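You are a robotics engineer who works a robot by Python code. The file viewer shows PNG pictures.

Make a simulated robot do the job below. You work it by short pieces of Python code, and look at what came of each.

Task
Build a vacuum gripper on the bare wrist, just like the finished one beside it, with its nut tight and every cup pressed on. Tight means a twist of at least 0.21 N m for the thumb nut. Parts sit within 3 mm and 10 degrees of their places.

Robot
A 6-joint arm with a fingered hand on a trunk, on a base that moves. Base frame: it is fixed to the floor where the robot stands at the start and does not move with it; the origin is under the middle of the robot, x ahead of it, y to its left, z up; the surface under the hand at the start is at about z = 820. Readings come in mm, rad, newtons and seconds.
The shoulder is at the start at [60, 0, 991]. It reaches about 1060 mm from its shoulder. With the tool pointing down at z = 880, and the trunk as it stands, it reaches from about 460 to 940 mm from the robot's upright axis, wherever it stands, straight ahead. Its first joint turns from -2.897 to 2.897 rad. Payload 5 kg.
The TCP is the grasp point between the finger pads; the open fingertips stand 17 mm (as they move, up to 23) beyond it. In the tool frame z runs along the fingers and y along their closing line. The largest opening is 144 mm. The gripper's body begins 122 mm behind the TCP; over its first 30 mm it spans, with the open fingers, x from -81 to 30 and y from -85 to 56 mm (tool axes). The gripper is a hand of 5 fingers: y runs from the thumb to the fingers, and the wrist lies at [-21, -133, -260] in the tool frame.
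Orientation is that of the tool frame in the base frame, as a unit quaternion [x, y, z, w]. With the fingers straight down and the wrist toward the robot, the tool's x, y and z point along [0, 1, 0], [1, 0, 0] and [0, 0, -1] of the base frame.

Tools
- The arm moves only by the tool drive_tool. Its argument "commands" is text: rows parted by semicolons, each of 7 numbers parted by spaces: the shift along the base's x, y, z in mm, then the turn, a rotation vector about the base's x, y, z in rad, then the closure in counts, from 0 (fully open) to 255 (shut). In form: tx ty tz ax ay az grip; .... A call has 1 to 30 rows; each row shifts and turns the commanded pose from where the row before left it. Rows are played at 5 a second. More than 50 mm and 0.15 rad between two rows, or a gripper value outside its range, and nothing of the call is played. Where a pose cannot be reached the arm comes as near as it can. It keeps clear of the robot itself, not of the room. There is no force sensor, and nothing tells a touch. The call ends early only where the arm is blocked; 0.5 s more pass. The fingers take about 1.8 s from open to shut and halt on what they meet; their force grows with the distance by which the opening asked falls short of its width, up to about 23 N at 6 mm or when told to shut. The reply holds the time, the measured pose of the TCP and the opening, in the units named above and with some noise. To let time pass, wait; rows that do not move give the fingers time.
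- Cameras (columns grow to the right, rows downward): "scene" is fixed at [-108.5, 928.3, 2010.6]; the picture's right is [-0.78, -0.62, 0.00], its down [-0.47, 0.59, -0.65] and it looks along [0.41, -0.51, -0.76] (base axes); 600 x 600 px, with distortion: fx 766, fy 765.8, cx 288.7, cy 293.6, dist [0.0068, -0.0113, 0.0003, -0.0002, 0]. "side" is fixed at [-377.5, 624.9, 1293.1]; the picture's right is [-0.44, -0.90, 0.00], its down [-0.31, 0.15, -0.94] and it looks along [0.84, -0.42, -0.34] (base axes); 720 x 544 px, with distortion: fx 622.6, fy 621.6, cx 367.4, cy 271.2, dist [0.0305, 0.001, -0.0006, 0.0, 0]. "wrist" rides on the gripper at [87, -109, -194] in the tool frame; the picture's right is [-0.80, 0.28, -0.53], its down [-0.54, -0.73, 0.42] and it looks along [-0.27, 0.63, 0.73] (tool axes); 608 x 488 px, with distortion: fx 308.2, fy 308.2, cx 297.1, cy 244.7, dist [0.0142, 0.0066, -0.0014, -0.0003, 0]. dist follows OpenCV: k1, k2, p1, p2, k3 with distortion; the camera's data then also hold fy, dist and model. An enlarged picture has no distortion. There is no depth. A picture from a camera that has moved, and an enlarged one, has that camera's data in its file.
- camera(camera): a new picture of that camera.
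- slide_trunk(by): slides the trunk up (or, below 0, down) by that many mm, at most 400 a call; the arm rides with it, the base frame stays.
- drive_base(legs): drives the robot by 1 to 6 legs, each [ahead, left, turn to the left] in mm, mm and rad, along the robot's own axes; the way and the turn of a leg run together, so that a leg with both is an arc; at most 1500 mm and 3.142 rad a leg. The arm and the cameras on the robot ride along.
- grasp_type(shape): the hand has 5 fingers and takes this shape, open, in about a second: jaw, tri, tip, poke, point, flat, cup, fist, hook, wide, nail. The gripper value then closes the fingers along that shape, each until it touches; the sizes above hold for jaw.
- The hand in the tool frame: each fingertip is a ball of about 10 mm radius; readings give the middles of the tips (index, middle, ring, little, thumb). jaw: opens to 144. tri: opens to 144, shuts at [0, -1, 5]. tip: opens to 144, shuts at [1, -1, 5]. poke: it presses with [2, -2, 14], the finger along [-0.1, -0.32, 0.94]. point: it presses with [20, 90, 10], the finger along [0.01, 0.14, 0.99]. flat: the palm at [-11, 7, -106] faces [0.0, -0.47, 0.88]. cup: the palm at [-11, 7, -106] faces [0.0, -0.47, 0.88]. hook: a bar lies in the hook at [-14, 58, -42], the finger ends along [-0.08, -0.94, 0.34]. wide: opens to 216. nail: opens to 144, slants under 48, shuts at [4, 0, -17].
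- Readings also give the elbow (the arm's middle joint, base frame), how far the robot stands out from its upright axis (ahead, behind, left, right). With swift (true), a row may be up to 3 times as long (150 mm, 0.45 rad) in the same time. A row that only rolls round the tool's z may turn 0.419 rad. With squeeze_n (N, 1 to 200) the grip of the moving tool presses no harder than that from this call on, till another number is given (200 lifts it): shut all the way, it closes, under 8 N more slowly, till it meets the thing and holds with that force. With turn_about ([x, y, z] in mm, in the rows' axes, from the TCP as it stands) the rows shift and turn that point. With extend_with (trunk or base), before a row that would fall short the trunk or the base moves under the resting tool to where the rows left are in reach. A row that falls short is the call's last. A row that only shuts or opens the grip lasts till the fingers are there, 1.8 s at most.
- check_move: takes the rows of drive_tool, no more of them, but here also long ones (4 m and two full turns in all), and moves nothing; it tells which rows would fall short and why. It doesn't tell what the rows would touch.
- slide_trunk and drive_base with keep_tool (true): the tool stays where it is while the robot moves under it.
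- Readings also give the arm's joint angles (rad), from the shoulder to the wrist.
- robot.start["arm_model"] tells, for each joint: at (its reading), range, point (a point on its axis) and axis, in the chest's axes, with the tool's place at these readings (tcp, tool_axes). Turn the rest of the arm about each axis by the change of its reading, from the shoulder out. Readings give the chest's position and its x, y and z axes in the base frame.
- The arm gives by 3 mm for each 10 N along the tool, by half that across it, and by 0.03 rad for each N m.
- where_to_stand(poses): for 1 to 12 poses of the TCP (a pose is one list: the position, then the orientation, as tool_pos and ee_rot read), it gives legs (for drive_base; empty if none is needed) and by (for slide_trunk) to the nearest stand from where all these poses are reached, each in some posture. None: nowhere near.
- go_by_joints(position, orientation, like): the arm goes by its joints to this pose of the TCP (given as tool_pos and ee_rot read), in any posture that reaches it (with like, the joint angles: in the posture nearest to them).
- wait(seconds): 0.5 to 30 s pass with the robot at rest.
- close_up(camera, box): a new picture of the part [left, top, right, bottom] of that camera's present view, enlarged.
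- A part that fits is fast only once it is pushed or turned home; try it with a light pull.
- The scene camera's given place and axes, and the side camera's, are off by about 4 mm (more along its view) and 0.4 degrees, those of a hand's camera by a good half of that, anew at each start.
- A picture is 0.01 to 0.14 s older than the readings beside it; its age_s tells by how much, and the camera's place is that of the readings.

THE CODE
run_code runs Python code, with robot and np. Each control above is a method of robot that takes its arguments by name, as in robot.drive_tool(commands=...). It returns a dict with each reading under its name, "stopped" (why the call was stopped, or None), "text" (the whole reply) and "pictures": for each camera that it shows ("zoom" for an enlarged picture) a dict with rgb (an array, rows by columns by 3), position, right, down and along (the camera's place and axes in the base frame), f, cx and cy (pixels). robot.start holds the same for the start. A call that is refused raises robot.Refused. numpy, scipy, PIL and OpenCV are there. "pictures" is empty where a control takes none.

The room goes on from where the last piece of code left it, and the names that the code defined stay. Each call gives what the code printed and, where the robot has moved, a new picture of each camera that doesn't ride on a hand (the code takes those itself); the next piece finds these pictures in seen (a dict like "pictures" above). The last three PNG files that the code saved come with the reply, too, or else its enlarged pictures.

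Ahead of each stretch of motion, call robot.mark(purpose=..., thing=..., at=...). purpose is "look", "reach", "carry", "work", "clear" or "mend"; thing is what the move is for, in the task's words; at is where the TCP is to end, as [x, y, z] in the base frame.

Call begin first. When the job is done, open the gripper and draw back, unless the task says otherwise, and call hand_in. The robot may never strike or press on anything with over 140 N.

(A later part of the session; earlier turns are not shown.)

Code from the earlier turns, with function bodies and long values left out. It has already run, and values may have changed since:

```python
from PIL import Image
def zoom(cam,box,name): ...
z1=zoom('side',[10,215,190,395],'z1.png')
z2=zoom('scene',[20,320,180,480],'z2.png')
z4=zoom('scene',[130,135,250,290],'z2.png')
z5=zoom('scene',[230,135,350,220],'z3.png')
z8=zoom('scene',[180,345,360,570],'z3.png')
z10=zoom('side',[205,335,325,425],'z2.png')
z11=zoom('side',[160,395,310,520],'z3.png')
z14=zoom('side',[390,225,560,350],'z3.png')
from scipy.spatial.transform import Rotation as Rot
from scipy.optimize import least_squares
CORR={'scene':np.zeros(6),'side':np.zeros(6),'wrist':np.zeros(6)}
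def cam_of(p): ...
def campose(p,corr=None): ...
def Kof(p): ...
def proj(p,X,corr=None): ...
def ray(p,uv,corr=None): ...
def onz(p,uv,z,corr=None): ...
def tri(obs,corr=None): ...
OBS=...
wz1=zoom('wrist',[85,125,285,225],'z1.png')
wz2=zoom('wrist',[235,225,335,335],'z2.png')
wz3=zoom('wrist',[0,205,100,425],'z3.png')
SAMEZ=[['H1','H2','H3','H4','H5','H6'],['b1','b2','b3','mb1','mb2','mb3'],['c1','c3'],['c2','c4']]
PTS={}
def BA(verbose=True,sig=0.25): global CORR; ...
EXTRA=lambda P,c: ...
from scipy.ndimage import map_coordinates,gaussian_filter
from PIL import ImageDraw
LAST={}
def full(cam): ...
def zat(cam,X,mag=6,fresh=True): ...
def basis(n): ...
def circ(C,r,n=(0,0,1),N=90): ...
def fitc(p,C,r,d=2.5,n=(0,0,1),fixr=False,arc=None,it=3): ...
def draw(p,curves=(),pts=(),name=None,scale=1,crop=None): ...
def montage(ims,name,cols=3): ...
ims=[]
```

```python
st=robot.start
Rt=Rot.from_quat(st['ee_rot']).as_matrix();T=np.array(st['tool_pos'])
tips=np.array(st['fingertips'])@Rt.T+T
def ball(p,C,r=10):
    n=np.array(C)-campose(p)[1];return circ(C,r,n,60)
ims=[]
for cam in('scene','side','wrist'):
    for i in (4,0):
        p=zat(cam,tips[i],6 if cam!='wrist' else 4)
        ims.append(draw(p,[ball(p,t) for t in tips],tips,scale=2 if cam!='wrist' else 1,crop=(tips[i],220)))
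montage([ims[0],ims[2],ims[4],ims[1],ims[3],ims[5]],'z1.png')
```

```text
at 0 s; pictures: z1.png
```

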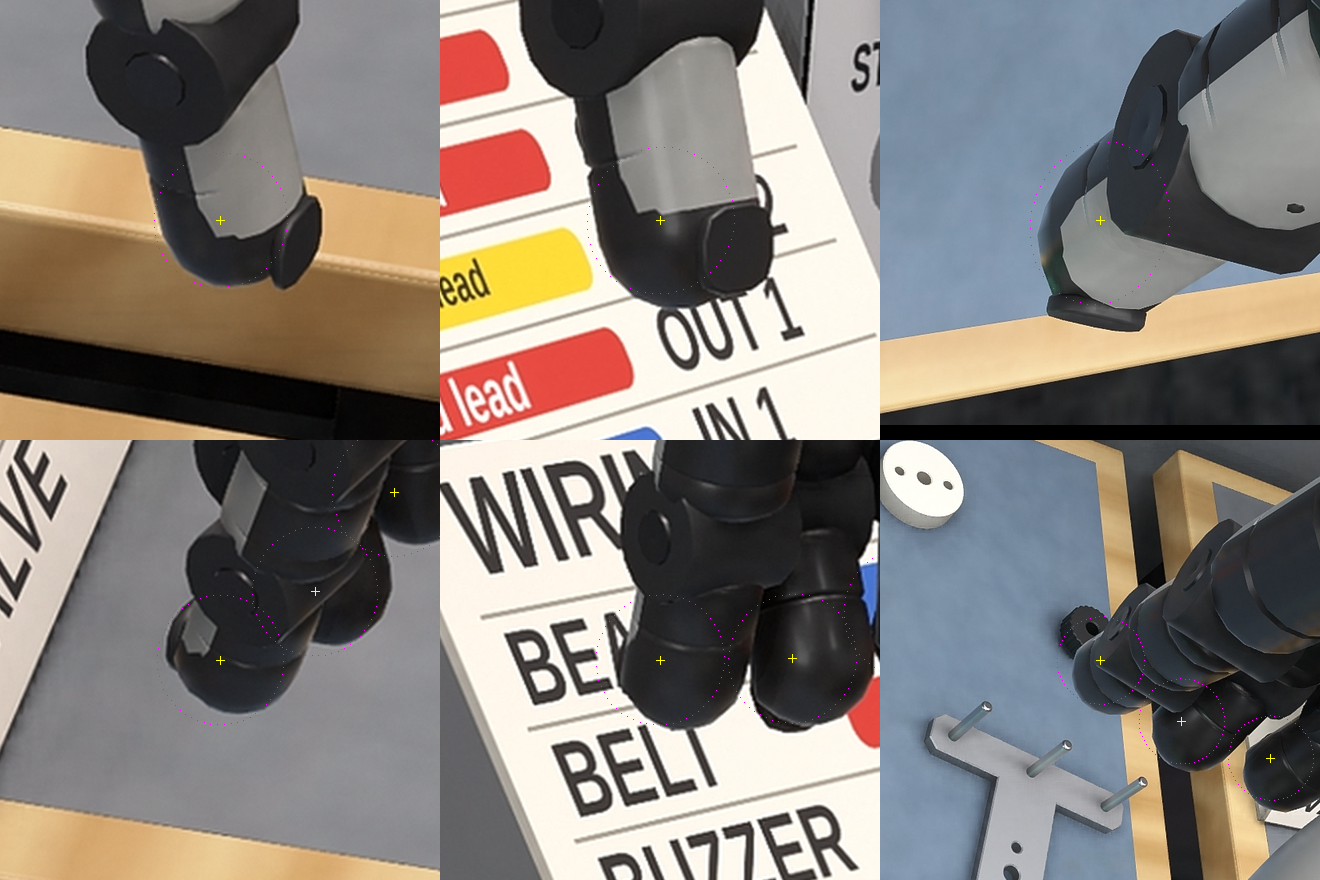

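```python
def ang(v): return float(np.degrees(np.arctan2(v[1],v[0])))
def dirv(a): return np.array([np.cos(np.radians(a)),np.sin(np.radians(a)),0])
PART={}
for k,uvs in [('orange',[(252.5,496),(307,503)]),('green',[(264.5,320),(301,343.5)]),('white',[(314.5,145),(299.5,177)]),('H',None)]:
    z=PTS[k][2]
    g=[onz(z4,uv,z) for uv in uvs] if uvs else [onz(z5,uv,z) for uv in [(274,310),(330.5,330.5)]]
    for cam in('scene','wrist'):
        p=zat(cam,PTS[k]);A=fitc(p,g[0],3.2,1.2);B=fitc(p,g[1],3.2,1.2)
        print(k,cam,(A[0]+B[0])/2,round(np.linalg.norm(A[0]-B[0]),2),round(ang(A[0]-B[0]),2),round(A[1],2),round(B[1],2))
print('pins',ang(PTS['pinA']-PTS['pinB']),'bolts',ang(PTS['b2']-PTS['b3']),ang(PTS['b1']-PTS['b2']),ang(PTS['mb2']-PTS['mb3']),ang(PTS['mb1']-PTS['mb2']),(PTS['b1']+PTS['b3'])/2,(PTS['mb1']+PTS['mb3'])/2)
ims=[]
for cam in('scene','side'):
    p=zat(cam,[545.8,258.7,925],5);C,r,e=fitc(p,[545.8,258.7,889],29,2.5);print(cam,C,r,e)
    ims.append(draw(p,[circ(C,r),circ([545.8,258.7,972],3,N=30)],[PTS['pinA'],PTS['pinB']]))
montage(ims,'z1.png')
M=(PTS['mb1']+PTS['mb3'])/2;M[2]=0
p=zat('side',M+[0,0,940],5)
draw(p,[circ(M+[0,0,z],r) for z,r in [(889,29.5),(901,29),(907,27),(951,25),(964,11),(983,14)]],name='z2.png',scale=2)
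```

```text
orange scene [755.38 210.88 830.64] 30.08 29.01 2.85 2.88
orange wrist [755.46 210.5  830.64] 30.08 28.99 2.89 2.88
green scene [850.34 110.85 824.55] 30.11 -2.72 2.85 2.84
green wrist [850.23 110.64 824.55] 30.14 -2.73 2.89 2.9
white scene [935.38  -0.09 832.84] 30.09 -63.68 2.81 2.82
white wrist [935.16  -0.29 832.84] 30.1 -63.65 2.79 2.82
H scene [ 748.46 -135.19  827.08] 30.2 9.81 2.81 2.84
H wrist [ 748.3  -135.67  827.08] 30.03 9.8 2.9 2.87
pins 114.41470320393404 bolts 114.21160730920323 23.91635776266756 114.0576985309985 24.266309850095777 [545.83 258.79 826.5 ] [560.06 595.04 826.47]
scene [545.3 259.1 889. ] 30.485474958251938 0.12940452071229203
side [544.01 259.48 889.  ] 30.931059374707495 0.2020338736702616
at 0 s; pictures: z1.png, z2.png
```

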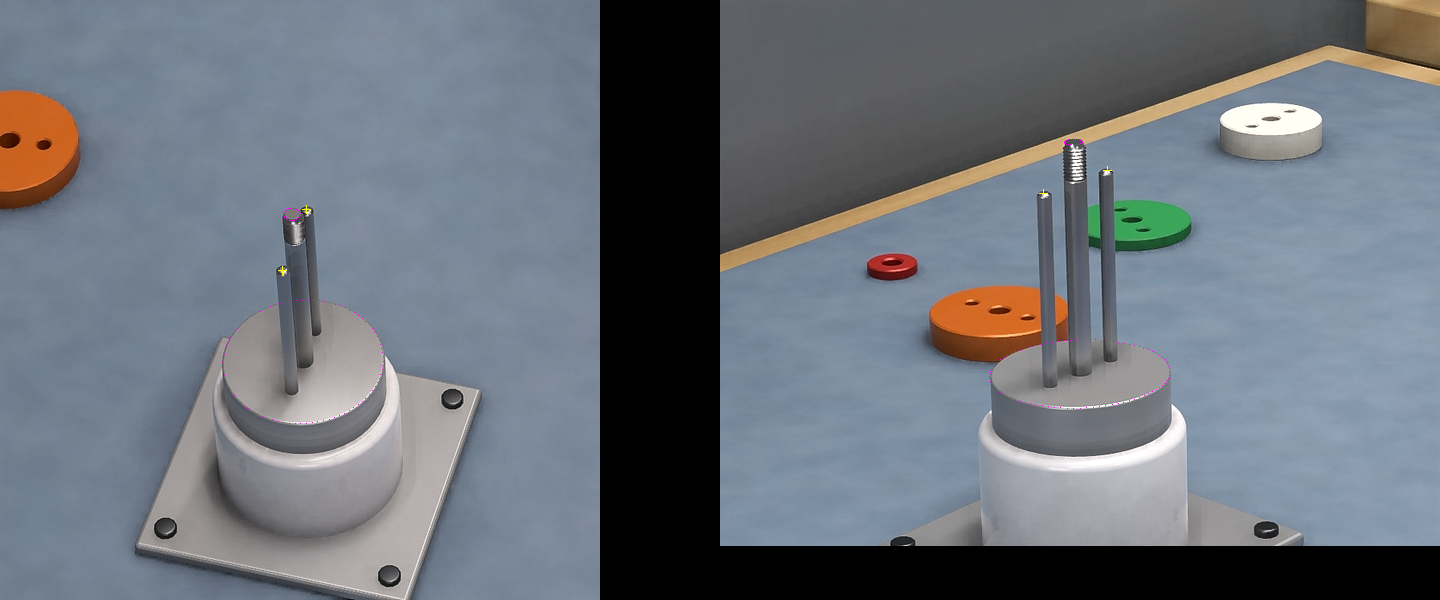

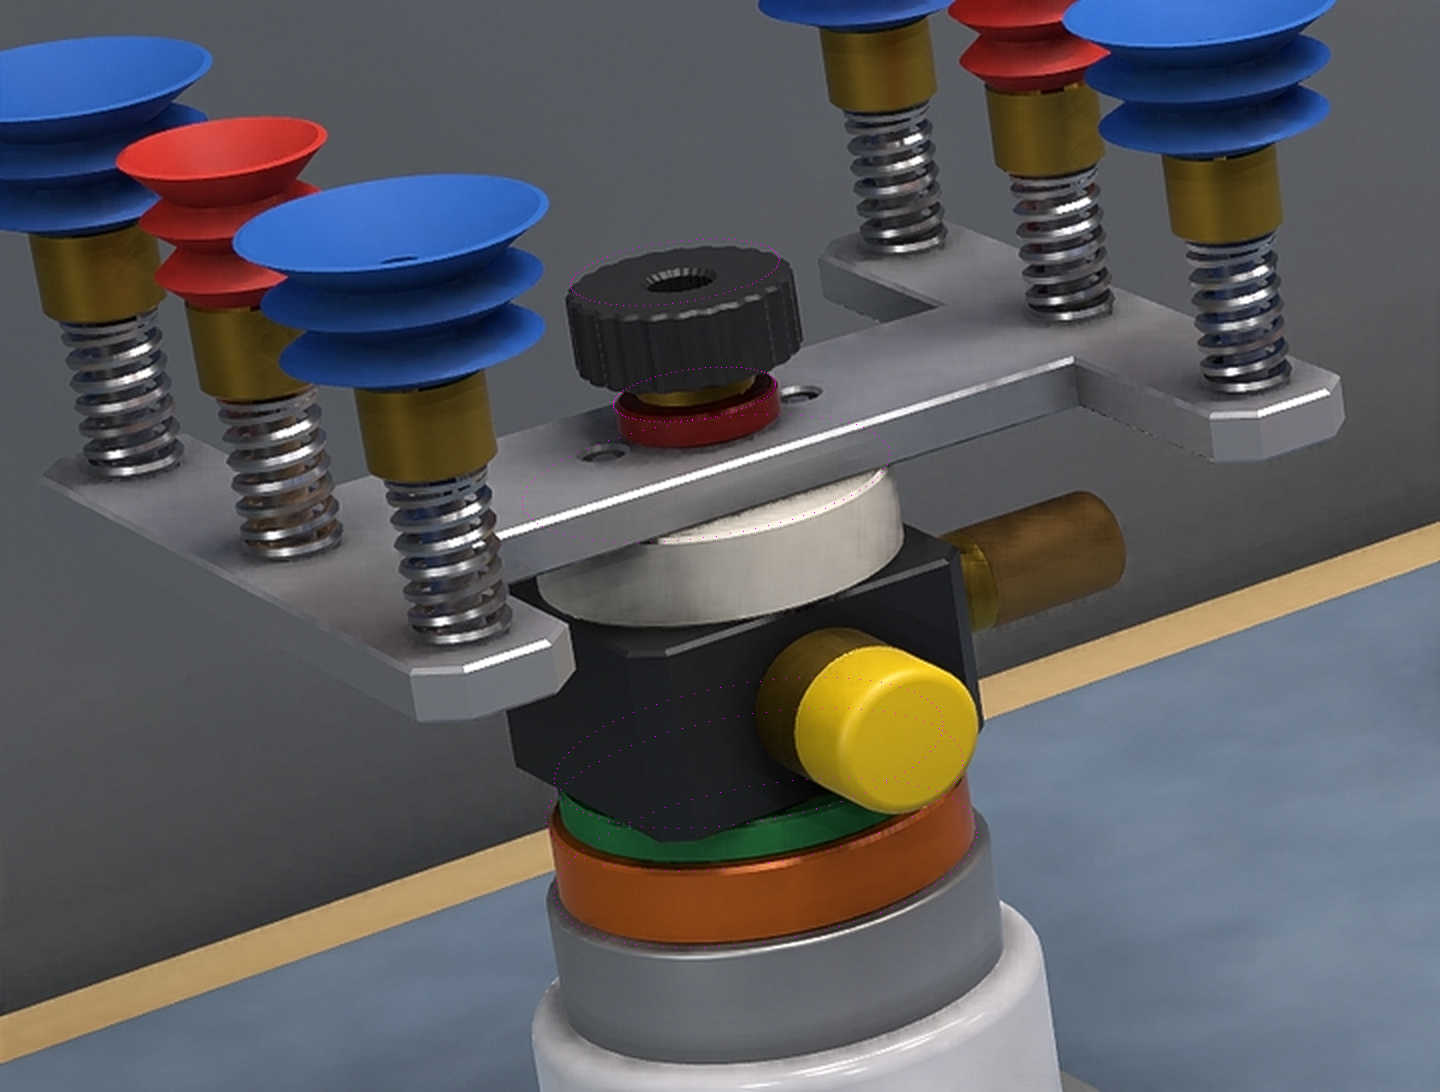

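```python
AM=robot.start['arm_model'];JI=[0,1,3,4,5,6]
R0=np.array([[0,1,0],[1,0,0],[0,0,-1.]]).T
def Rz(a): return Rot.from_euler('z',a,degrees=True).as_matrix()
def RA(ax,a): return Rot.from_rotvec(np.radians(a)*np.array(ax,float)/np.linalg.norm(ax)).as_matrix()
def RT(psi): return Rz(psi)@R0
CH=np.array(robot.start['chest position'])
def fk(q,ch=None,allp=False):
    R=np.eye(3);t=np.zeros(3);P=[]
    for j in JI:
        a=np.array(AM['axis'][j]);a/=np.linalg.norm(a);p=np.array(AM['point'][j])
        P.append(R@p+t)
        Rj=Rot.from_rotvec(a*(q[j]-AM['at'][j])).as_matrix()
        t=t+R@(p-Rj@p);R=R@Rj
    ch=CH if ch is None else ch
    out=(R@np.array(AM['tcp'])+t+ch,R@np.array(AM['tool_axes']).T)
    return out+(np.array(P)+ch,) if allp else out
LO=np.array([AM['range'][j][0] for j in JI]);HI=np.array([AM['range'][j][1] for j in JI])
def ik(P,R,q0=None,ch=None):
    q0=np.array(AM['at'] if q0 is None else q0,float)
    def f(x):
        q=q0.copy();q[JI]=x;p,r=fk(q,ch)
        return np.r_[p-P,200*Rot.from_matrix(r@R.T).as_rotvec()]
    s=least_squares(f,np.clip(q0[JI],LO+1e-4,HI-1e-4),bounds=(LO,HI));q=q0.copy();q[JI]=s.x
    return q,float(np.linalg.norm(s.fun))
def yawscan(P,c=0,step=20,lim=200):
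    q0,e=ik(np.array(P,float),RT(c));out={c:(q0,e)}
    for sg in(1,-1):
        q=q0
        for a in range(step,lim+1,step):
            q,e=ik(np.array(P,float),RT(c+sg*a),q);out[c+sg*a]=(q,e)
            if e>1:break
    return out
for nm,P in [('post',[546,259,980]),('orange',[755,211,835]),('green',[850,110,835]),('white',[935,0,835]),('H',[748,-135,835]),('block',[736,422,845])]:
    o=yawscan(P,10);print(nm,[a for a in sorted(o) if o[a][1]<1])
    if nm=='post':
        for a in sorted(o):print('  ',a,o[a][0],round(o[a][1],1))
```

```text
post [-110, -90, -70, -50, -30, -10, 10, 30, 50, 70, 90, 110, 130]
   -130 [-0.6   0.66  0.    1.01 -1.49  2.86  1.53] 6.1
   -110 [-0.66  0.6   0.    1.11 -1.42  2.59  1.47] 0.0
   -90 [-0.7   0.48  0.    1.29 -1.3   2.25  1.46] 0.0
   -70 [-0.73  0.35  0.    1.48 -1.22  1.93  1.41] 0.0
   -50 [-0.74  0.22  0.    1.66 -1.14  1.61  1.31] 0.0
   -30 [-0.71  0.1   0.    1.81 -1.05  1.3   1.15] 0.0
   -10 [-0.64 -0.    0.    1.92 -0.89  0.99  0.88] 0.0
   10 [-0.54 -0.06  0.    1.98 -0.56  0.74  0.41] 0.0
   30 [-0.43 -0.05  0.    1.98 -0.07  0.67 -0.33] 0.0
   50 [-0.33  0.01  0.    1.91  0.28  0.83 -1.05] 0.0
   70 [-0.27  0.11  0.    1.8   0.36  1.1  -1.56] 0.0
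   90 [-0.25  0.23  0.    1.64  0.28  1.4  -1.96] 0.0
   110 [-0.25  0.36  0.    1.47  0.13  1.71 -2.32] 0.0
   130 [-0.28  0.49  0.    1.28 -0.09  2.03 -2.7 ] 0.0
   150 [-0.34  0.57  0.    1.16 -0.32  2.23 -3.  ] 14.6
orange [-90, -70, -50, -30, -10, 10, 30, 50, 70, 90]
green [-70, -50, -30, -10, 10, 30, 50]
white [-30, -10, 10]
H [-130, -110, -90, -70, -50, -30, -10, 10, 30, 50, 70, 90]
block [-30, -10, 10, 30, 50, 70, 90]
at 0 s; pictures: none, as the robot has not moved
```

```python
from scipy.spatial.transform import Slerp
class S: pass
S.P=np.array(robot.start['tool_pos'],float);S.R=Rot.from_quat(robot.start['ee_rot']).as_matrix();S.g=0.;S.last=robot.start;S.log=[]
def g_of(w): return float(np.clip(255*(1-w/144.),0,255))
def meas(r=None):
    r=r or S.last;return np.array(r['tool_pos'],float),Rot.from_quat(r['ee_rot']).as_matrix()
def show(r):
    P,R=meas(r)
    print('t',r['t'],'pos',P,'err',P-S.P,'roterr(deg)',np.degrees(Rot.from_matrix(R@S.R.T).as_rotvec()),'w',r['grip_width'],'stopped',r['stopped'])
def plan(wps,blend=25,ease=True):
    # wps: (P,R or None,g or None,v mm/row)
    pts=[(S.P,S.R,S.g,None)]
    for w in wps:
        P,R,g,v=w;pts.append((np.array(P,float) if P is not None else pts[-1][0],pts[-1][1] if R is None else R,pts[-1][2] if g is None else g,v))
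    n=len(pts)-1;K=200
    def at(i,u):
        a,b=pts[i],pts[i+1];rv=Rot.from_matrix(b[1]@a[1].T).as_rotvec()
        return a[0]+(b[0]-a[0])*u,Rot.from_rotvec(rv*u).as_matrix()@a[1],a[2]+(b[2]-a[2])*u
    D=[];L=[np.linalg.norm(pts[i+1][0]-pts[i][0]) for i in range(n)]
    bl=[0]+[min(blend,L[i]*.45,L[i+1]*.45) for i in range(n-1)]+[0]
    for i in range(n):
        for u in np.linspace(0,1,K,endpoint=False):
            P,R,g=at(i,u);s=u*L[i]
            for j,dist in((i,s),(i+1,s-L[i])):
                if bl[j]>1e-6 and abs(dist)<bl[j]:
                    A=pts[j][0]+(pts[j-1][0]-pts[j][0])/L[j-1]*bl[j];B=pts[j][0]+(pts[j+1][0]-pts[j][0])/L[j]*bl[j];t=(dist/bl[j]+1)/2
                    P=(1-t)**2*A+2*t*(1-t)*pts[j][0]+t*t*B
            D.append((P,R,g,pts[i+1][3]))
    D.append(pts[-1])
    dt=np.array([max(np.linalg.norm(b[0]-a[0])/a[3],Rot.from_matrix(b[1]@a[1].T).magnitude()/S.w,abs(b[2]-a[2])/S.gs,1e-9) for a,b in zip(D[:-1],D[1:])])
    Tt=np.r_[0,np.cumsum(dt)];tot=Tt[-1]
    N=max(1,int(np.ceil(tot+(1.0 if ease and tot>2 else 0)-1e-6)))
    wts=np.ones(N)
    if ease and tot>2: wts[0]=wts[-1]=.5
    ts=np.cumsum(wts)/wts.sum()*tot;out=[]
    for t in ts:
        k=min(np.searchsorted(Tt,t,side='right')-1,len(D)-2);u=np.clip((t-Tt[k])/dt[k],0,1);a,b=D[k],D[k+1]
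        out.append((a[0]+(b[0]-a[0])*u,Rot.from_rotvec(Rot.from_matrix(b[1]@a[1].T).as_rotvec()*u).as_matrix()@a[1],a[2]+(b[2]-a[2])*u))
    return out
S.w=0.14;S.gs=28
def rows_of(ps,P,R):
    rows=[]
    for p,r,g in ps:
        d=p-P;rv=Rot.from_matrix(r@R.T).as_rotvec();rows.append("%.3f %.3f %.3f %.5f %.5f %.5f %.1f"%(*d,*rv,g));P,R=p,r
    return rows
def play(ps,quiet=False,**kw):
    nc=int(np.ceil(len(ps)/30));sz=int(np.ceil(len(ps)/nc))
    for k in range(0,len(ps),sz):
        ch=ps[k:k+sz];r=robot.drive_tool(commands='; '.join(rows_of(ch,S.P,S.R)),**kw)
        S.P,S.R,S.g=ch[-1];S.last=r;S.log.append((S.P.copy(),S.R.copy(),S.g,{k_:v for k_,v in r.items() if k_!='pictures'}))
        if r['stopped']:
            print(r['text']);S.P,S.R=meas(r);raise RuntimeError('stopped')
    if not quiet: show(r)
    return r
def check(ps):
    q=np.array(S.last['joint angles']);ch=np.array(S.last['chest position']);worst=0;jump=0;marg=9
    for p,r,g in ps:
        q2,e=ik(p,r,q,ch);worst=max(worst,e);jump=max(jump,abs(q2-q).max());q=q2;marg=min(marg,(q[JI]-LO).min(),(HI-q[JI]).min())
    return dict(n=len(ps),err=round(worst,1),jump=round(jump,2),margin=round(marg,2),q=q)
def go(*wps,blend=25,quiet=False,dry=False,**kw):
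    ps=plan(wps,blend);c=check(ps)
    if dry or c['err']>3: 
        print(c)
        if not dry: raise RuntimeError('out of reach')
        return ps
    return play(ps,quiet,**kw)
def grip(g,n=1,**kw): return play([(S.P,S.R,g)]*n,**kw)
def shape(s):
    r=robot.grasp_type(shape=s);S.last=r;S.g=0.;show(r);print(r['fingertips']);return r
def tipsw(r=None):
    r=r or S.last;P,R=meas(r);return np.array(r['fingertips'])@R.T+P
RWC=None
def wpose(p,corr=None):
    # tool pose as the wrist camera's data give it
    R=np.array([p['right'],p['down'],p['along']],float).T
    return R,np.array(p['position'],float)
def wrel():
    p=full('wrist');P,R=meas();Rc,tc=wpose(p)
    print('cam in tool',(tc-P)@R,np.degrees(Rot.from_matrix(R.T@Rc).as_rotvec()));return p
wrel()
robot.mark(purpose='reach',thing='orange disc',at=[755,211,835])
shape('tri')
r=go(([752,208,895],RT(-35),g_of(84),45))
print(r['text']);p=wrel();Image.fromarray(p['rgb']).resize((1216,976),Image.LANCZOS).save('z1.png')
```

```text
cam in tool [  84.7 -108.1 -193.2] [-35.03  45.93 142.24]
t 0.9 pos [ 536.9  -35.4 1128.1] err [-0.2  0.   0.2] roterr(deg) [ 0.    0.   -0.08] w 142.0 stopped None
[[12.1, 81.1, 5.0], [-12.8, 82.0, 6.3], [-35.9, -10.3, -74.7], [-51.4, -12.7, -78.9], [-0.1, -83.3, 3.0]]
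t 3.5 pos [750.8 205.7 896. ] err [-1.2 -2.3  1. ] roterr(deg) [-0.46  0.15  0.18] w 104.7 stopped None
t: 3.5
tool_pos: [750.8, 205.7, 896.0]
ee_rot: [0.886, 0.463, -0.003, 0.003]
grip_width: 104.7
shape: tri
fingertips: [[12.1, 51.1, 6.0], [-13.0, 51.3, 4.7], [-35.8, -10.1, -80.7], [-50.9, -11.7, -88.5], [-0.1, -69.0, 5.5]]
joint angles: [-0.436, 0.586, 0.0, 1.342, -0.997, 1.145, 1.059]
elbow: [265.8, 97.2, 1262.8]
joints allow a turn about the tool's z of: [0.873, -2.443]
trunk travel left (down, up): [-400.0, 190.0]
robot x, y, heading: [2.2, -0.1, 0.002]
stands out: [830.0, 319.0, 369.0, 319.0]
chest position: [1.2, 0.8, 991.0]
chest axes: [[1.0, 0.0, -0.0013], [0.0, 1.0, -0.0011], [0.0013, 0.0011, 1.0]]
cam in tool [  85.39 -108.47 -193.07] [-34.86  46.03 142.45]
at 4 s; pictures: scene, side, z1.png
```

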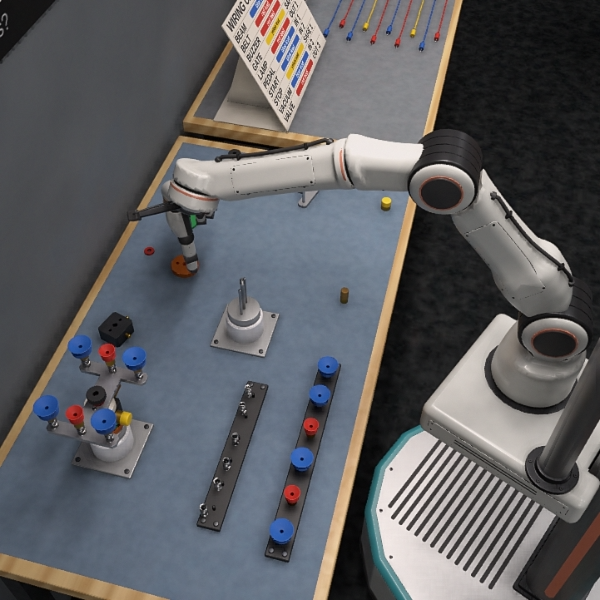

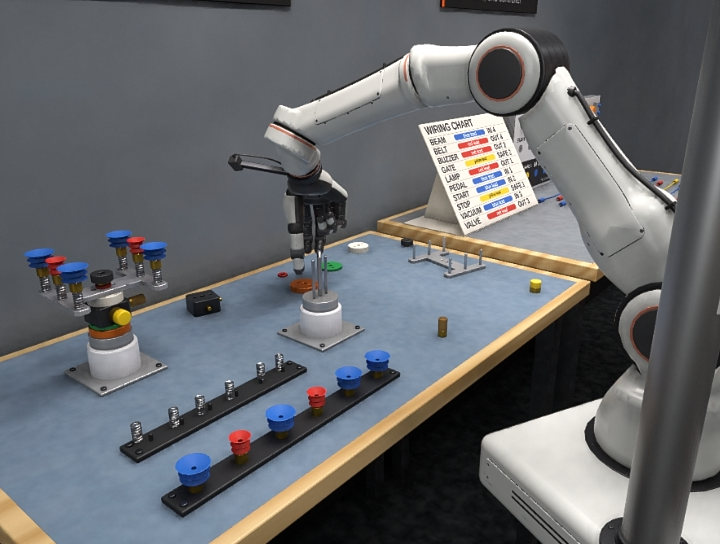

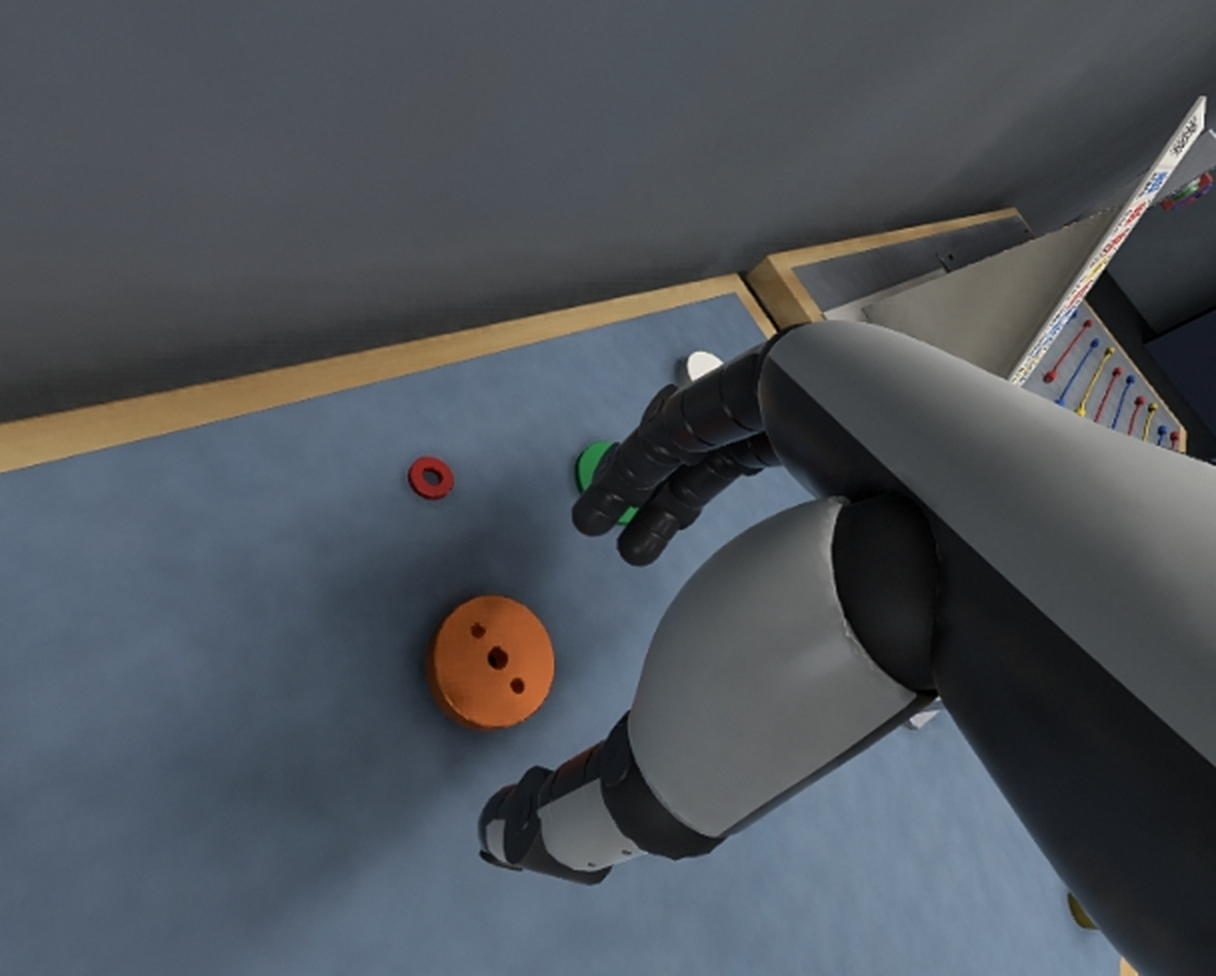

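```python
p=wrel();print(p['position'])
r=robot.wait(seconds=0.5);S.last=r;show(r);print(r['fingertips'],r['joint angles'],r['chest position'])
p=wrel();print(p['position'])
for k,r0 in [('orange',29),('washer',11)]:
    z=zat('wrist',PTS[k],4);C,rr,e=fitc(z,PTS[k],r0,4);print(k,C,rr,e)
tw=tipsw();z=zat('wrist',meas()[0],2)
draw(z,[ball(z,t) for t in tw],tw,name='z1.png',scale=2)
```

```text
cam in tool [  85.28 -108.63 -193.27] [-34.79  46.1  142.42]
[ 710.8  339.3 1088.3]
t 4.5 pos [751.2 206.2 895.6] err [-0.8 -1.8  0.6] roterr(deg) [-0.2  -0.11  0.18] w 83.4 stopped None
[[12.1, 51.1, 6.0], [-13.4, 51.8, 6.0], [-34.6, -9.7, -79.4], [-51.5, -11.7, -88.1], [0.0, -53.4, 4.1]] [-0.436, 0.586, 0.0, 1.346, -0.997, 1.138, 1.066] [1.3, 0.8, 991.0]
cam in tool [  85.84 -108.48 -193.25] [-35.2   45.88 142.25]
[ 710.8  339.3 1088.3]
orange [753.18 210.56 830.64] 28.576809813028976 0.04604271525332493
washer [846.17 225.98 823.6 ] 11.047066914610344 0.03867497054390512
at 5 s; pictures: scene, side, z1.png
```

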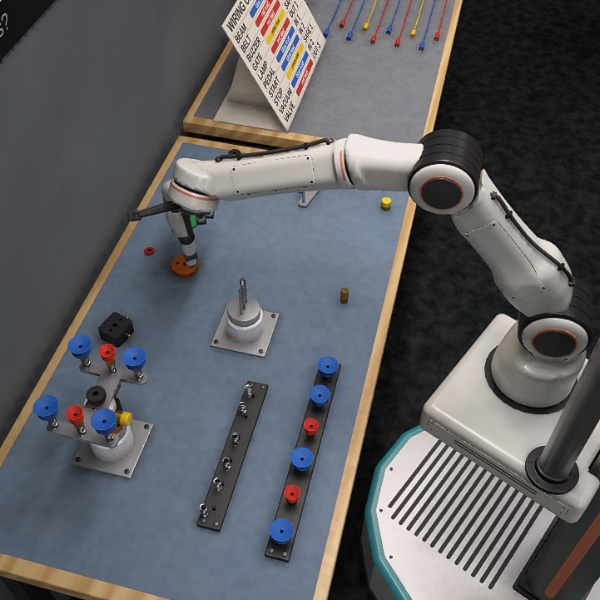

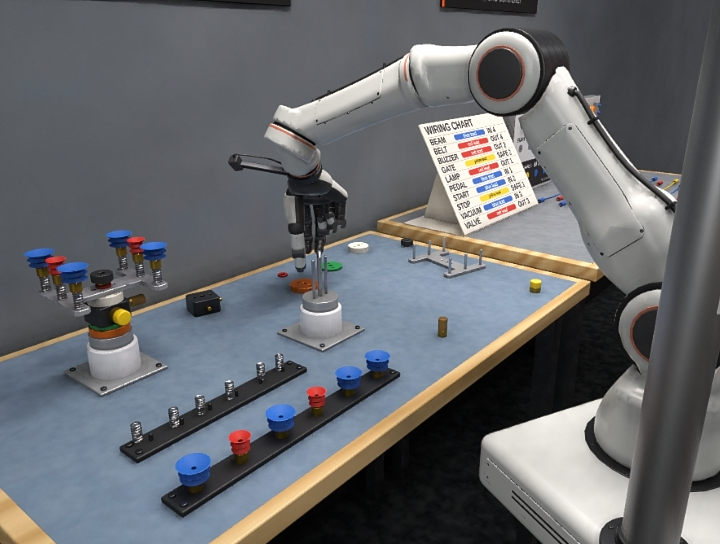

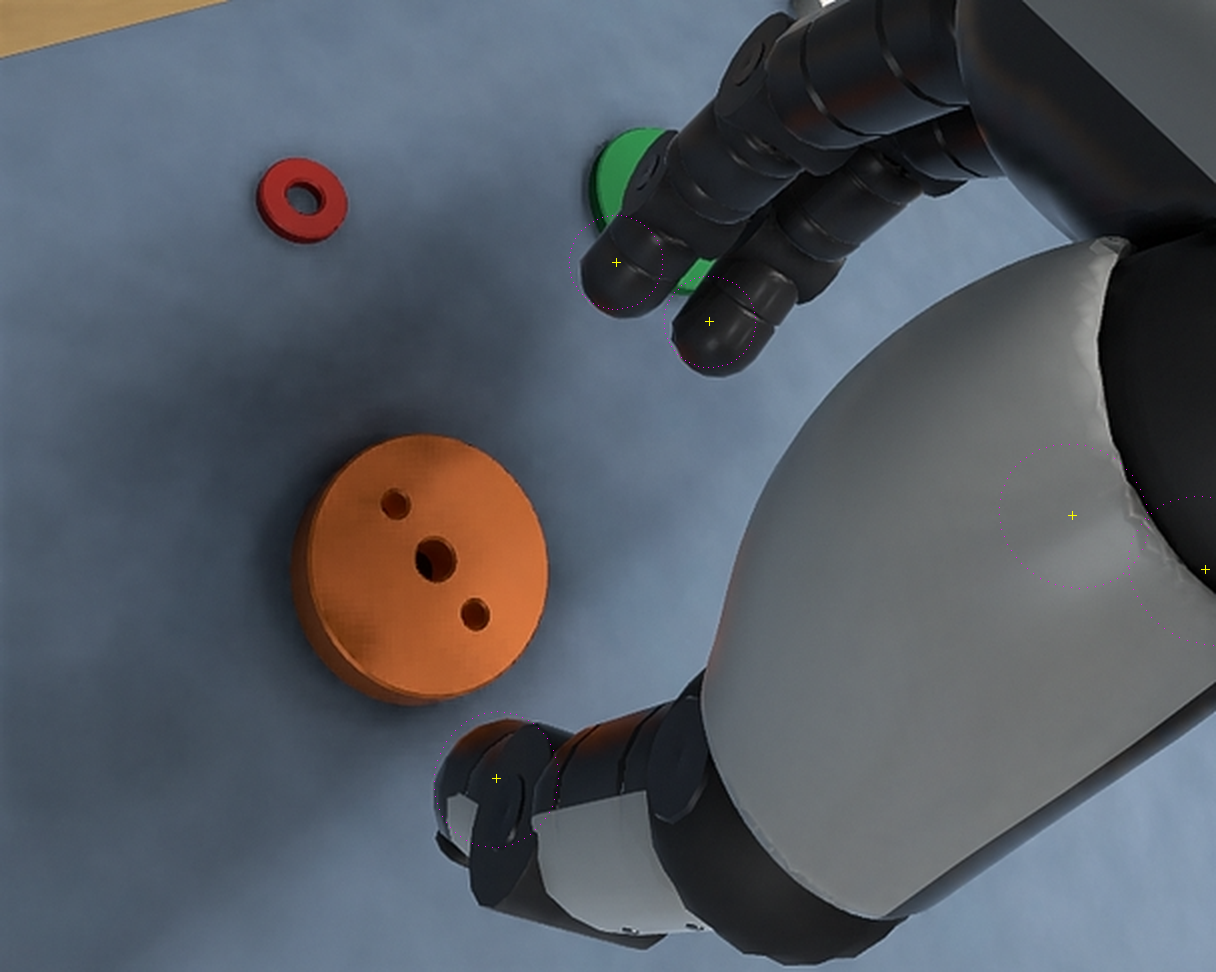

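```python
CT=[]  # samples of the camera in the tool frame
CT.append(((84.7,-108.1,-193.2),(-35.03,45.93,142.24)));CT.append(((85.39,-108.47,-193.07),(-34.86,46.03,142.45)));CT.append(((85.84,-108.48,-193.25),(-35.2,45.88,142.25)))
def tool(p=None,add=True):
    p=p or full('wrist');Rc,tc=wpose(p);U,_,Vt=np.linalg.svd(Rc);Rc=U@Vt
    rv=np.mean([c[1] for c in CT],0);R=Rc@Rot.from_rotvec(np.radians(rv)).as_matrix().T
    if add and getattr(S,'ct_t',None)!=S.last['t']:
        S.ct_t=S.last['t'];Pm,Rm=meas();c=((tc-Pm)@R,np.degrees(Rot.from_matrix(Rm.T@Rc).as_rotvec()))
        if np.linalg.norm(c[0]-np.mean([c_[0] for c_ in CT],0))<2: CT.append(c)
    return tc-R@np.mean([c[0] for c in CT],0),R
def tipsw(r=None):
    r=r or S.last;P,R=tool();return np.array(r['fingertips'])@R.T+P
def addc(k,cam,r0,d=3,mag=None,C=None,arc=None,repl=False,fixr=False):
    C0=PTS[k] if C is None else C
    p=zat(cam,C0,mag or (4 if cam=='wrist' else 6));C,rr,e=fitc(p,C0,r0,d,arc=arc,fixr=fixr)
    if repl: OBS[k]=[o for o in OBS.get(k,[]) if cam_of(o[0])!=cam]
    OBS.setdefault(k,[]).append((p,tuple(proj(p,C)[0])));print(k,cam,C,round(rr,2),round(e,2));return p,C,rr
p,C,rr=addc('orange','wrist',4.5,1.5,C=np.array([753.2,210.5,830.64]))
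p,C,rr=addc('washer','wrist',4.5,1.5,C=np.array([846.2,226,823.6]))
z=zat('wrist',meas()[0],2)
FT=[]
P_,R_=tool()
FT.append((z,np.array([12.1,51.1,6.0])@R_.T+P_,(625/2-.25,274/2-.25)));FT.append((z,np.array([-13.2,51.6,5.8])@R_.T+P_,(716/2-.25,333/2-.25)))
BA(False)
for p,X,uv in FT: print((proj(p,X)[0]-uv)/p['f']*np.linalg.norm(X-p['position']))
print({k:PTS[k] for k in('post','orange','washer','green','b3')})
ims=[];tw=tipsw()
for cam in('scene','side'):
    p=zat(cam,meas()[0],6);ims.append(draw(p,[ball(p,t) for t in tw],tw))
montage(ims,'z1.png')
```

```text
orange wrist [753.16 210.41 830.64] 5.09 0.08
washer wrist [845.82 225.93 823.6 ] 4.64 0.11
scene [ 0.41 -1.75  1.17  1.85 -5.46 -1.82]
side [-0.39 -1.94 -7.   -1.16  0.63  1.7 ]
wrist [-1.9  -0.49  1.23  1.86 -0.76  0.01]
[-0.1 -1.7]
[ 0.33 -1.71]
{'post': array([544.97, 259.97, 972.31]), 'orange': array([753.79, 212.94, 831.25]), 'washer': array([846.54, 227.78, 824.14]), 'green': array([848.6 , 113.09, 825.08]), 'b3': array([521.77, 201.31, 827.21])}
at 5 s; pictures: z1.png
```

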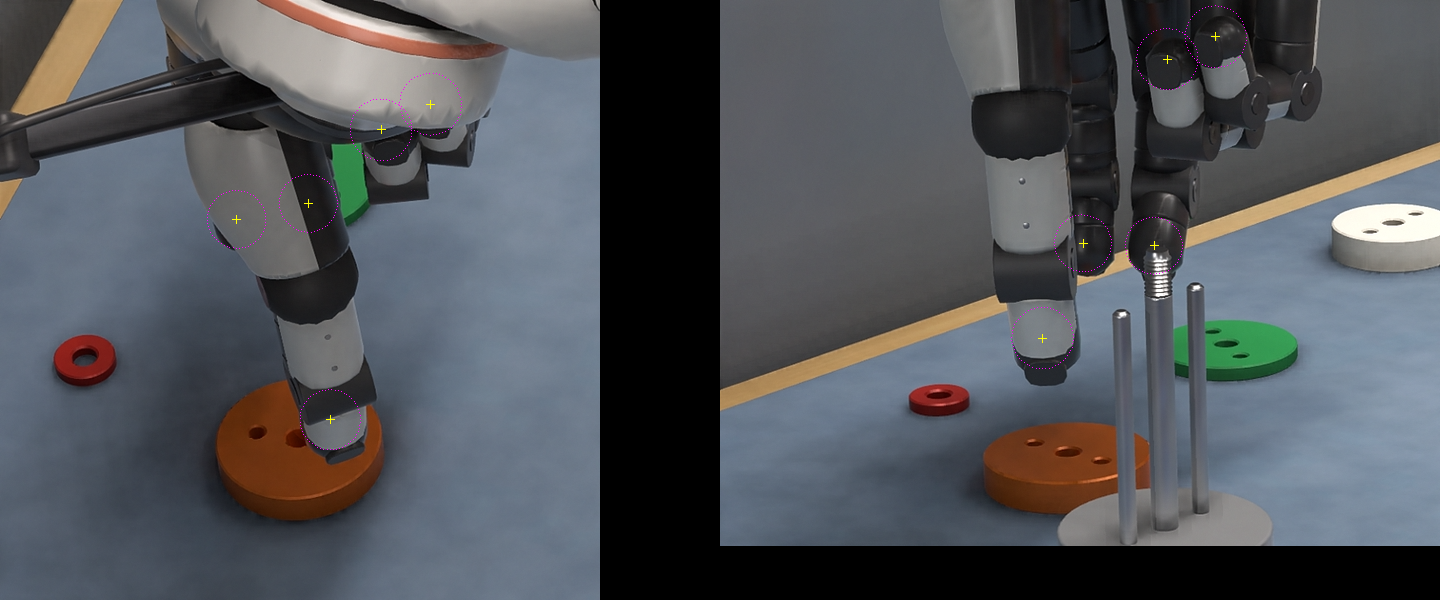

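```python
FT=[(p,X,uv,(1,1)) for p,X,uv in FT]
ps_=zat('side',meas()[0],6);pc_=zat('scene',meas()[0],6)
FT+=[(ps_,tw[1],(437.5,246),(1,.5)),(ps_,tw[4],(326,342),(1,0)),(pc_,tw[4],(335,423),(1,0))]
def EXTRA(P,c):
    out=[]
    for p,X,uv,w in FT: out+=list((proj(p,X,c)[0]-uv)/p['f']*np.linalg.norm(X-p['position'])*np.array(w)/0.6)
    return out
BA(True)
for p,X,uv,w in FT: print((proj(p,X)[0]-uv)/p['f']*np.linalg.norm(X-p['position']))
```

```text
post [546.07 260.62 973.37] [('si', [-0.05, 0.03]), ('sc', [0.04, -0.04])]
pinA [539.43 274.83 959.45] [('si', [-0.01, 0.0]), ('sc', [0.01, -0.01])]
pinB [552.21 246.76 959.31] [('si', [-0.06, 0.03]), ('sc', [0.05, -0.05])]
postb [544.22 261.73 891.33] [('si', [-0.12, 0.07]), ('sc', [0.09, -0.1])]
b1 [568.69 320.79 828.33] [('si', [0.01, 0.15]), ('sc', [-0.03, -0.06])]
b2 [486.03 284.03 828.29] [('si', [-0.13, 0.05]), ('sc', [0.1, -0.1])]
b3 [523.03 201.97 828.32] [('si', [-0.11, -0.06]), ('sc', [0.08, 0.14]), ('wr', [0.15, 0.04])]
orange [754.98 213.54 832.51] [('si', [0.18, 0.02]), ('sc', [-0.12, -0.21]), ('wr', [-0.09, 0.09]), ('wr', [-0.44, 0.19])]
green [849.74 113.75 826.41] [('si', [0.22, 0.07]), ('sc', [-0.09, -0.04]), ('wr', [-0.18, -0.22])]
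white [934.81   3.11 834.68] [('si', [-0.18, 0.03]), ('sc', [0.14, 0.01]), ('wr', [0.19, -0.03])]
washer [847.66 228.36 825.49] [('si', [0.06, -0.1]), ('sc', [-0.04, 0.24]), ('wr', [-0.03, 0.04]), ('wr', [0.21, -0.24])]
nut [ 911.74 -120.77  838.61] [('si', [-0.22, 0.11]), ('sc', [0.18, -0.15])]
H [ 748.57 -132.05  828.89] [('si', [-0.2, 0.1]), ('sc', [0.25, -0.09]), ('wr', [0.06, -0.17])]
H1 [800.16 -75.91 864.09] [('si', [-0.09, 0.15]), ('sc', [-0.07, -0.08]), ('wr', [0.07, 0.36])]
H2 [ 808.55 -122.4   864.03] [('si', [-0.08, -0.05]), ('sc', [0.06, 0.1]), ('wr', [0.23, -0.01])]
H3 [ 816.56 -168.37  863.99] [('si', [0.1, -0.35]), ('sc', [-0.1, 0.11]), ('wr', [-0.09, 0.13])]
H4 [681.44 -96.04 864.04] [('si', [0.24, -0.01]), ('sc', [-0.29, -0.13]), ('wr', [-0.44, 0.21])]
H5 [ 689.73 -142.79  864.09] [('si', [0.23, 0.14]), ('sc', [-0.13, 0.04]), ('wr', [-0.03, -0.2])]
H6 [ 697.88 -188.96  864.01] [('si', [0.06, -0.17]), ('sc', [0.01, 0.15]), ('wr', [0.07, -0.13])]
block [735.5 424.3 850.2] [('si', [-0.1, 0.06]), ('sc', [0.07, -0.1])]
blA [733.65 439.17 850.15] [('si', [0.1, -0.06]), ('sc', [-0.07, 0.09])]
blB [737.16 409.71 850.67] [('si', [0.08, -0.05]), ('sc', [-0.05, 0.07])]
blS [702.98 419.76 835.25] [('si', [0.09, -0.06]), ('sc', [-0.06, 0.09])]
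mnut [559.35 596.37 983.71] [('si', [-0.06, 0.04]), ('sc', [0.04, -0.07])]
sil [440.53  77.72 853.66] [('si', [0.01, 0.0]), ('wr', [-0.0, -0.01])]
c1 [220.63 545.95 855.59] [('si', [-0.01, 0.14]), ('sc', [-0.03, -0.09])]
c2 [246.81 486.61 855.98] [('si', [0.09, -0.08]), ('sc', [-0.06, 0.11])]
c3 [273.8  426.7  855.53] [('si', [-0.04, -0.12]), ('sc', [0.06, 0.04])]
c4 [300.24 367.81 855.99] [('si', [0.1, -0.04]), ('sc', [-0.08, 0.08])]
mb1 [582.45 656.46 828.28] [('si', [0.01, -0.1]), ('sc', [0.01, 0.06])]
mb2 [500.37 619.34 828.27] [('si', [-0.15, -0.04]), ('sc', [0.12, -0.09])]
mb3 [537.   537.54 828.3 ] [('si', [0.06, -0.01]), ('sc', [-0.05, 0.05])]
scene [-0.14 -1.71  1.4   2.46 -6.02 -1.31]
side [-1.55 -2.47 -5.99 -0.49  0.64  1.99]
wrist [-2.29 -1.86  0.89  2.51  0.54  0.21]
[-0.05 -0.16]
[ 0.36 -0.17]
[-0.17  1.27]
[-0.06  0.1 ]
[-0.2  -0.08]
at 5 s; pictures: 096_zoom.png, 097_zoom.png
```

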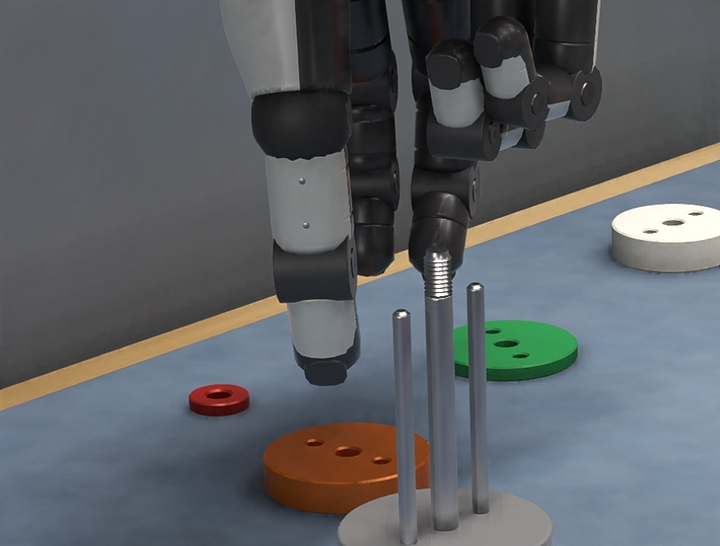

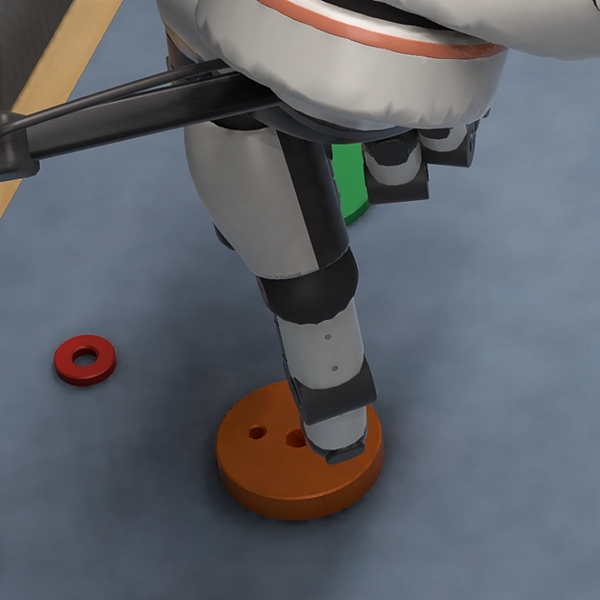

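```python
def offs():
    P,R=tool();return P-S.P,Rot.from_matrix(R@S.R.T).as_rotvec()
def aim(P,R,o=None,k=1):
    e,er=o or offs();return np.array(P,float)-e,Rot.from_rotvec(-k*er).as_matrix()@R
print(offs())
P,R=aim([755.2,213.5,837.3],RT(-35))
robot.mark(purpose='reach',thing='orange disc',at=list(P))
go((P+[0,0,15],R,g_of(74),25),(P,R,None,10),blend=8)
print(tool()[0],S.last['fingertips'])
r=grip(255,squeeze_n=15);print(r['fingertips'],tool()[0])
z=zat('wrist',tool()[0],2.5);tw=tipsw()
a=draw(z,[ball(z,t) for t in tw[[0,1,4]]])
p=zat('side',tool()[0],6);b=draw(p,[ball(p,t) for t in tw[[0,1,4]]])
montage([a,b],'z1.png')
```

```text
(array([-0.81, -1.6 ,  0.75]), array([-0., -0.,  0.]))
t 5.8 pos [756.4 214.2 836.7] err [ 0.39 -0.9   0.15] roterr(deg) [ 0.12 -0.08  0.2 ] w 73.2 stopped None
[756.14 214.52 838.23] [[11.4, 45.9, 4.9], [-13.1, 47.2, 5.6], [-34.6, -9.7, -79.4], [-51.6, -11.1, -87.9], [-0.6, -47.5, 4.1]]
t 6.5 pos [756.7 214.1 836.8] err [ 0.69 -1.    0.25] roterr(deg) [ 0.23 -0.03  0.2 ] w 63.0 stopped None
[[12.0, 39.7, 5.2], [-12.4, 41.4, 4.9], [-34.6, -9.7, -79.4], [-51.6, -11.1, -87.9], [-0.2, -41.9, 3.6]] [756.49 214.37 837.92]
at 7 s; pictures: scene, side, z1.png
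```

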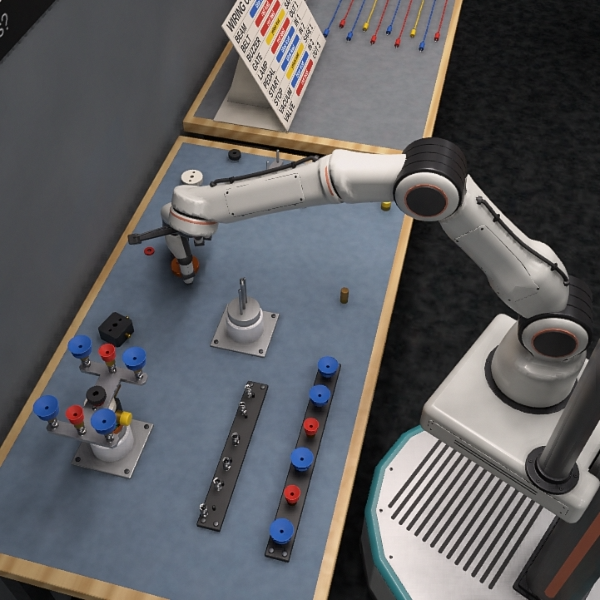

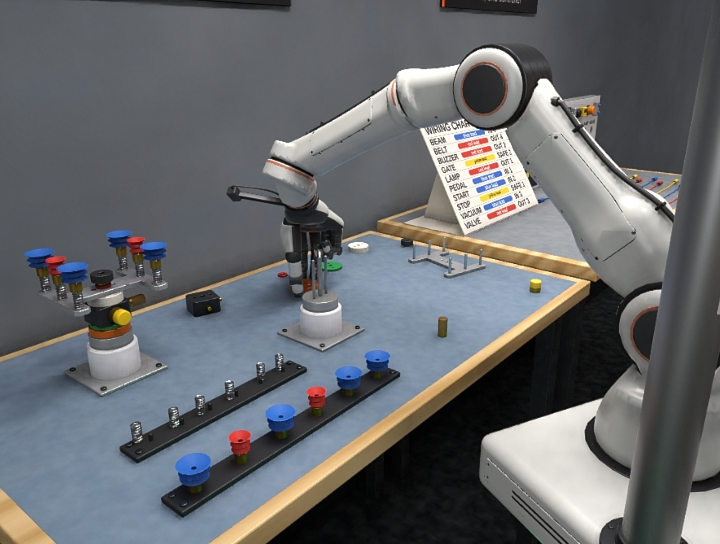

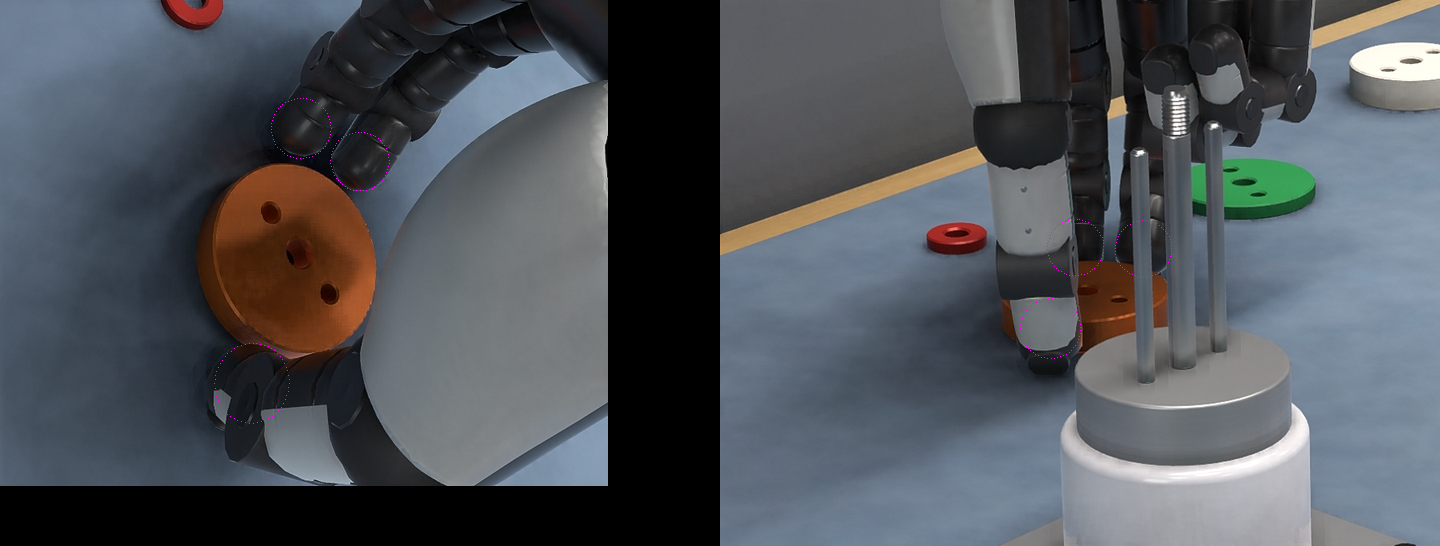

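```python
r=robot.wait(seconds=0.5);S.last=r;show(r);print(r['fingertips'],tool()[0])
z=zat('wrist',tool()[0],2.5);tw=tipsw()
a=draw(z,[ball(z,t) for t in tw[[0,1,4]]])
p=zat('side',tool()[0],6);b=draw(p,[ball(p,t) for t in tw[[0,1,4]]])
montage([a,b],'z1.png')
```

```text
t 7.1 pos [756.8 214.  836.9] err [ 0.79 -1.1   0.35] roterr(deg) [ 0.18 -0.18  0.2 ] w 54.3 stopped None
[[11.3, 35.6, 5.6], [-12.3, 35.0, 4.3], [-34.6, -9.7, -79.4], [-51.6, -11.1, -87.9], [-0.3, -38.8, 3.6]] [756.55 214.3  837.92]
at 7 s; pictures: scene, side, z1.png
```

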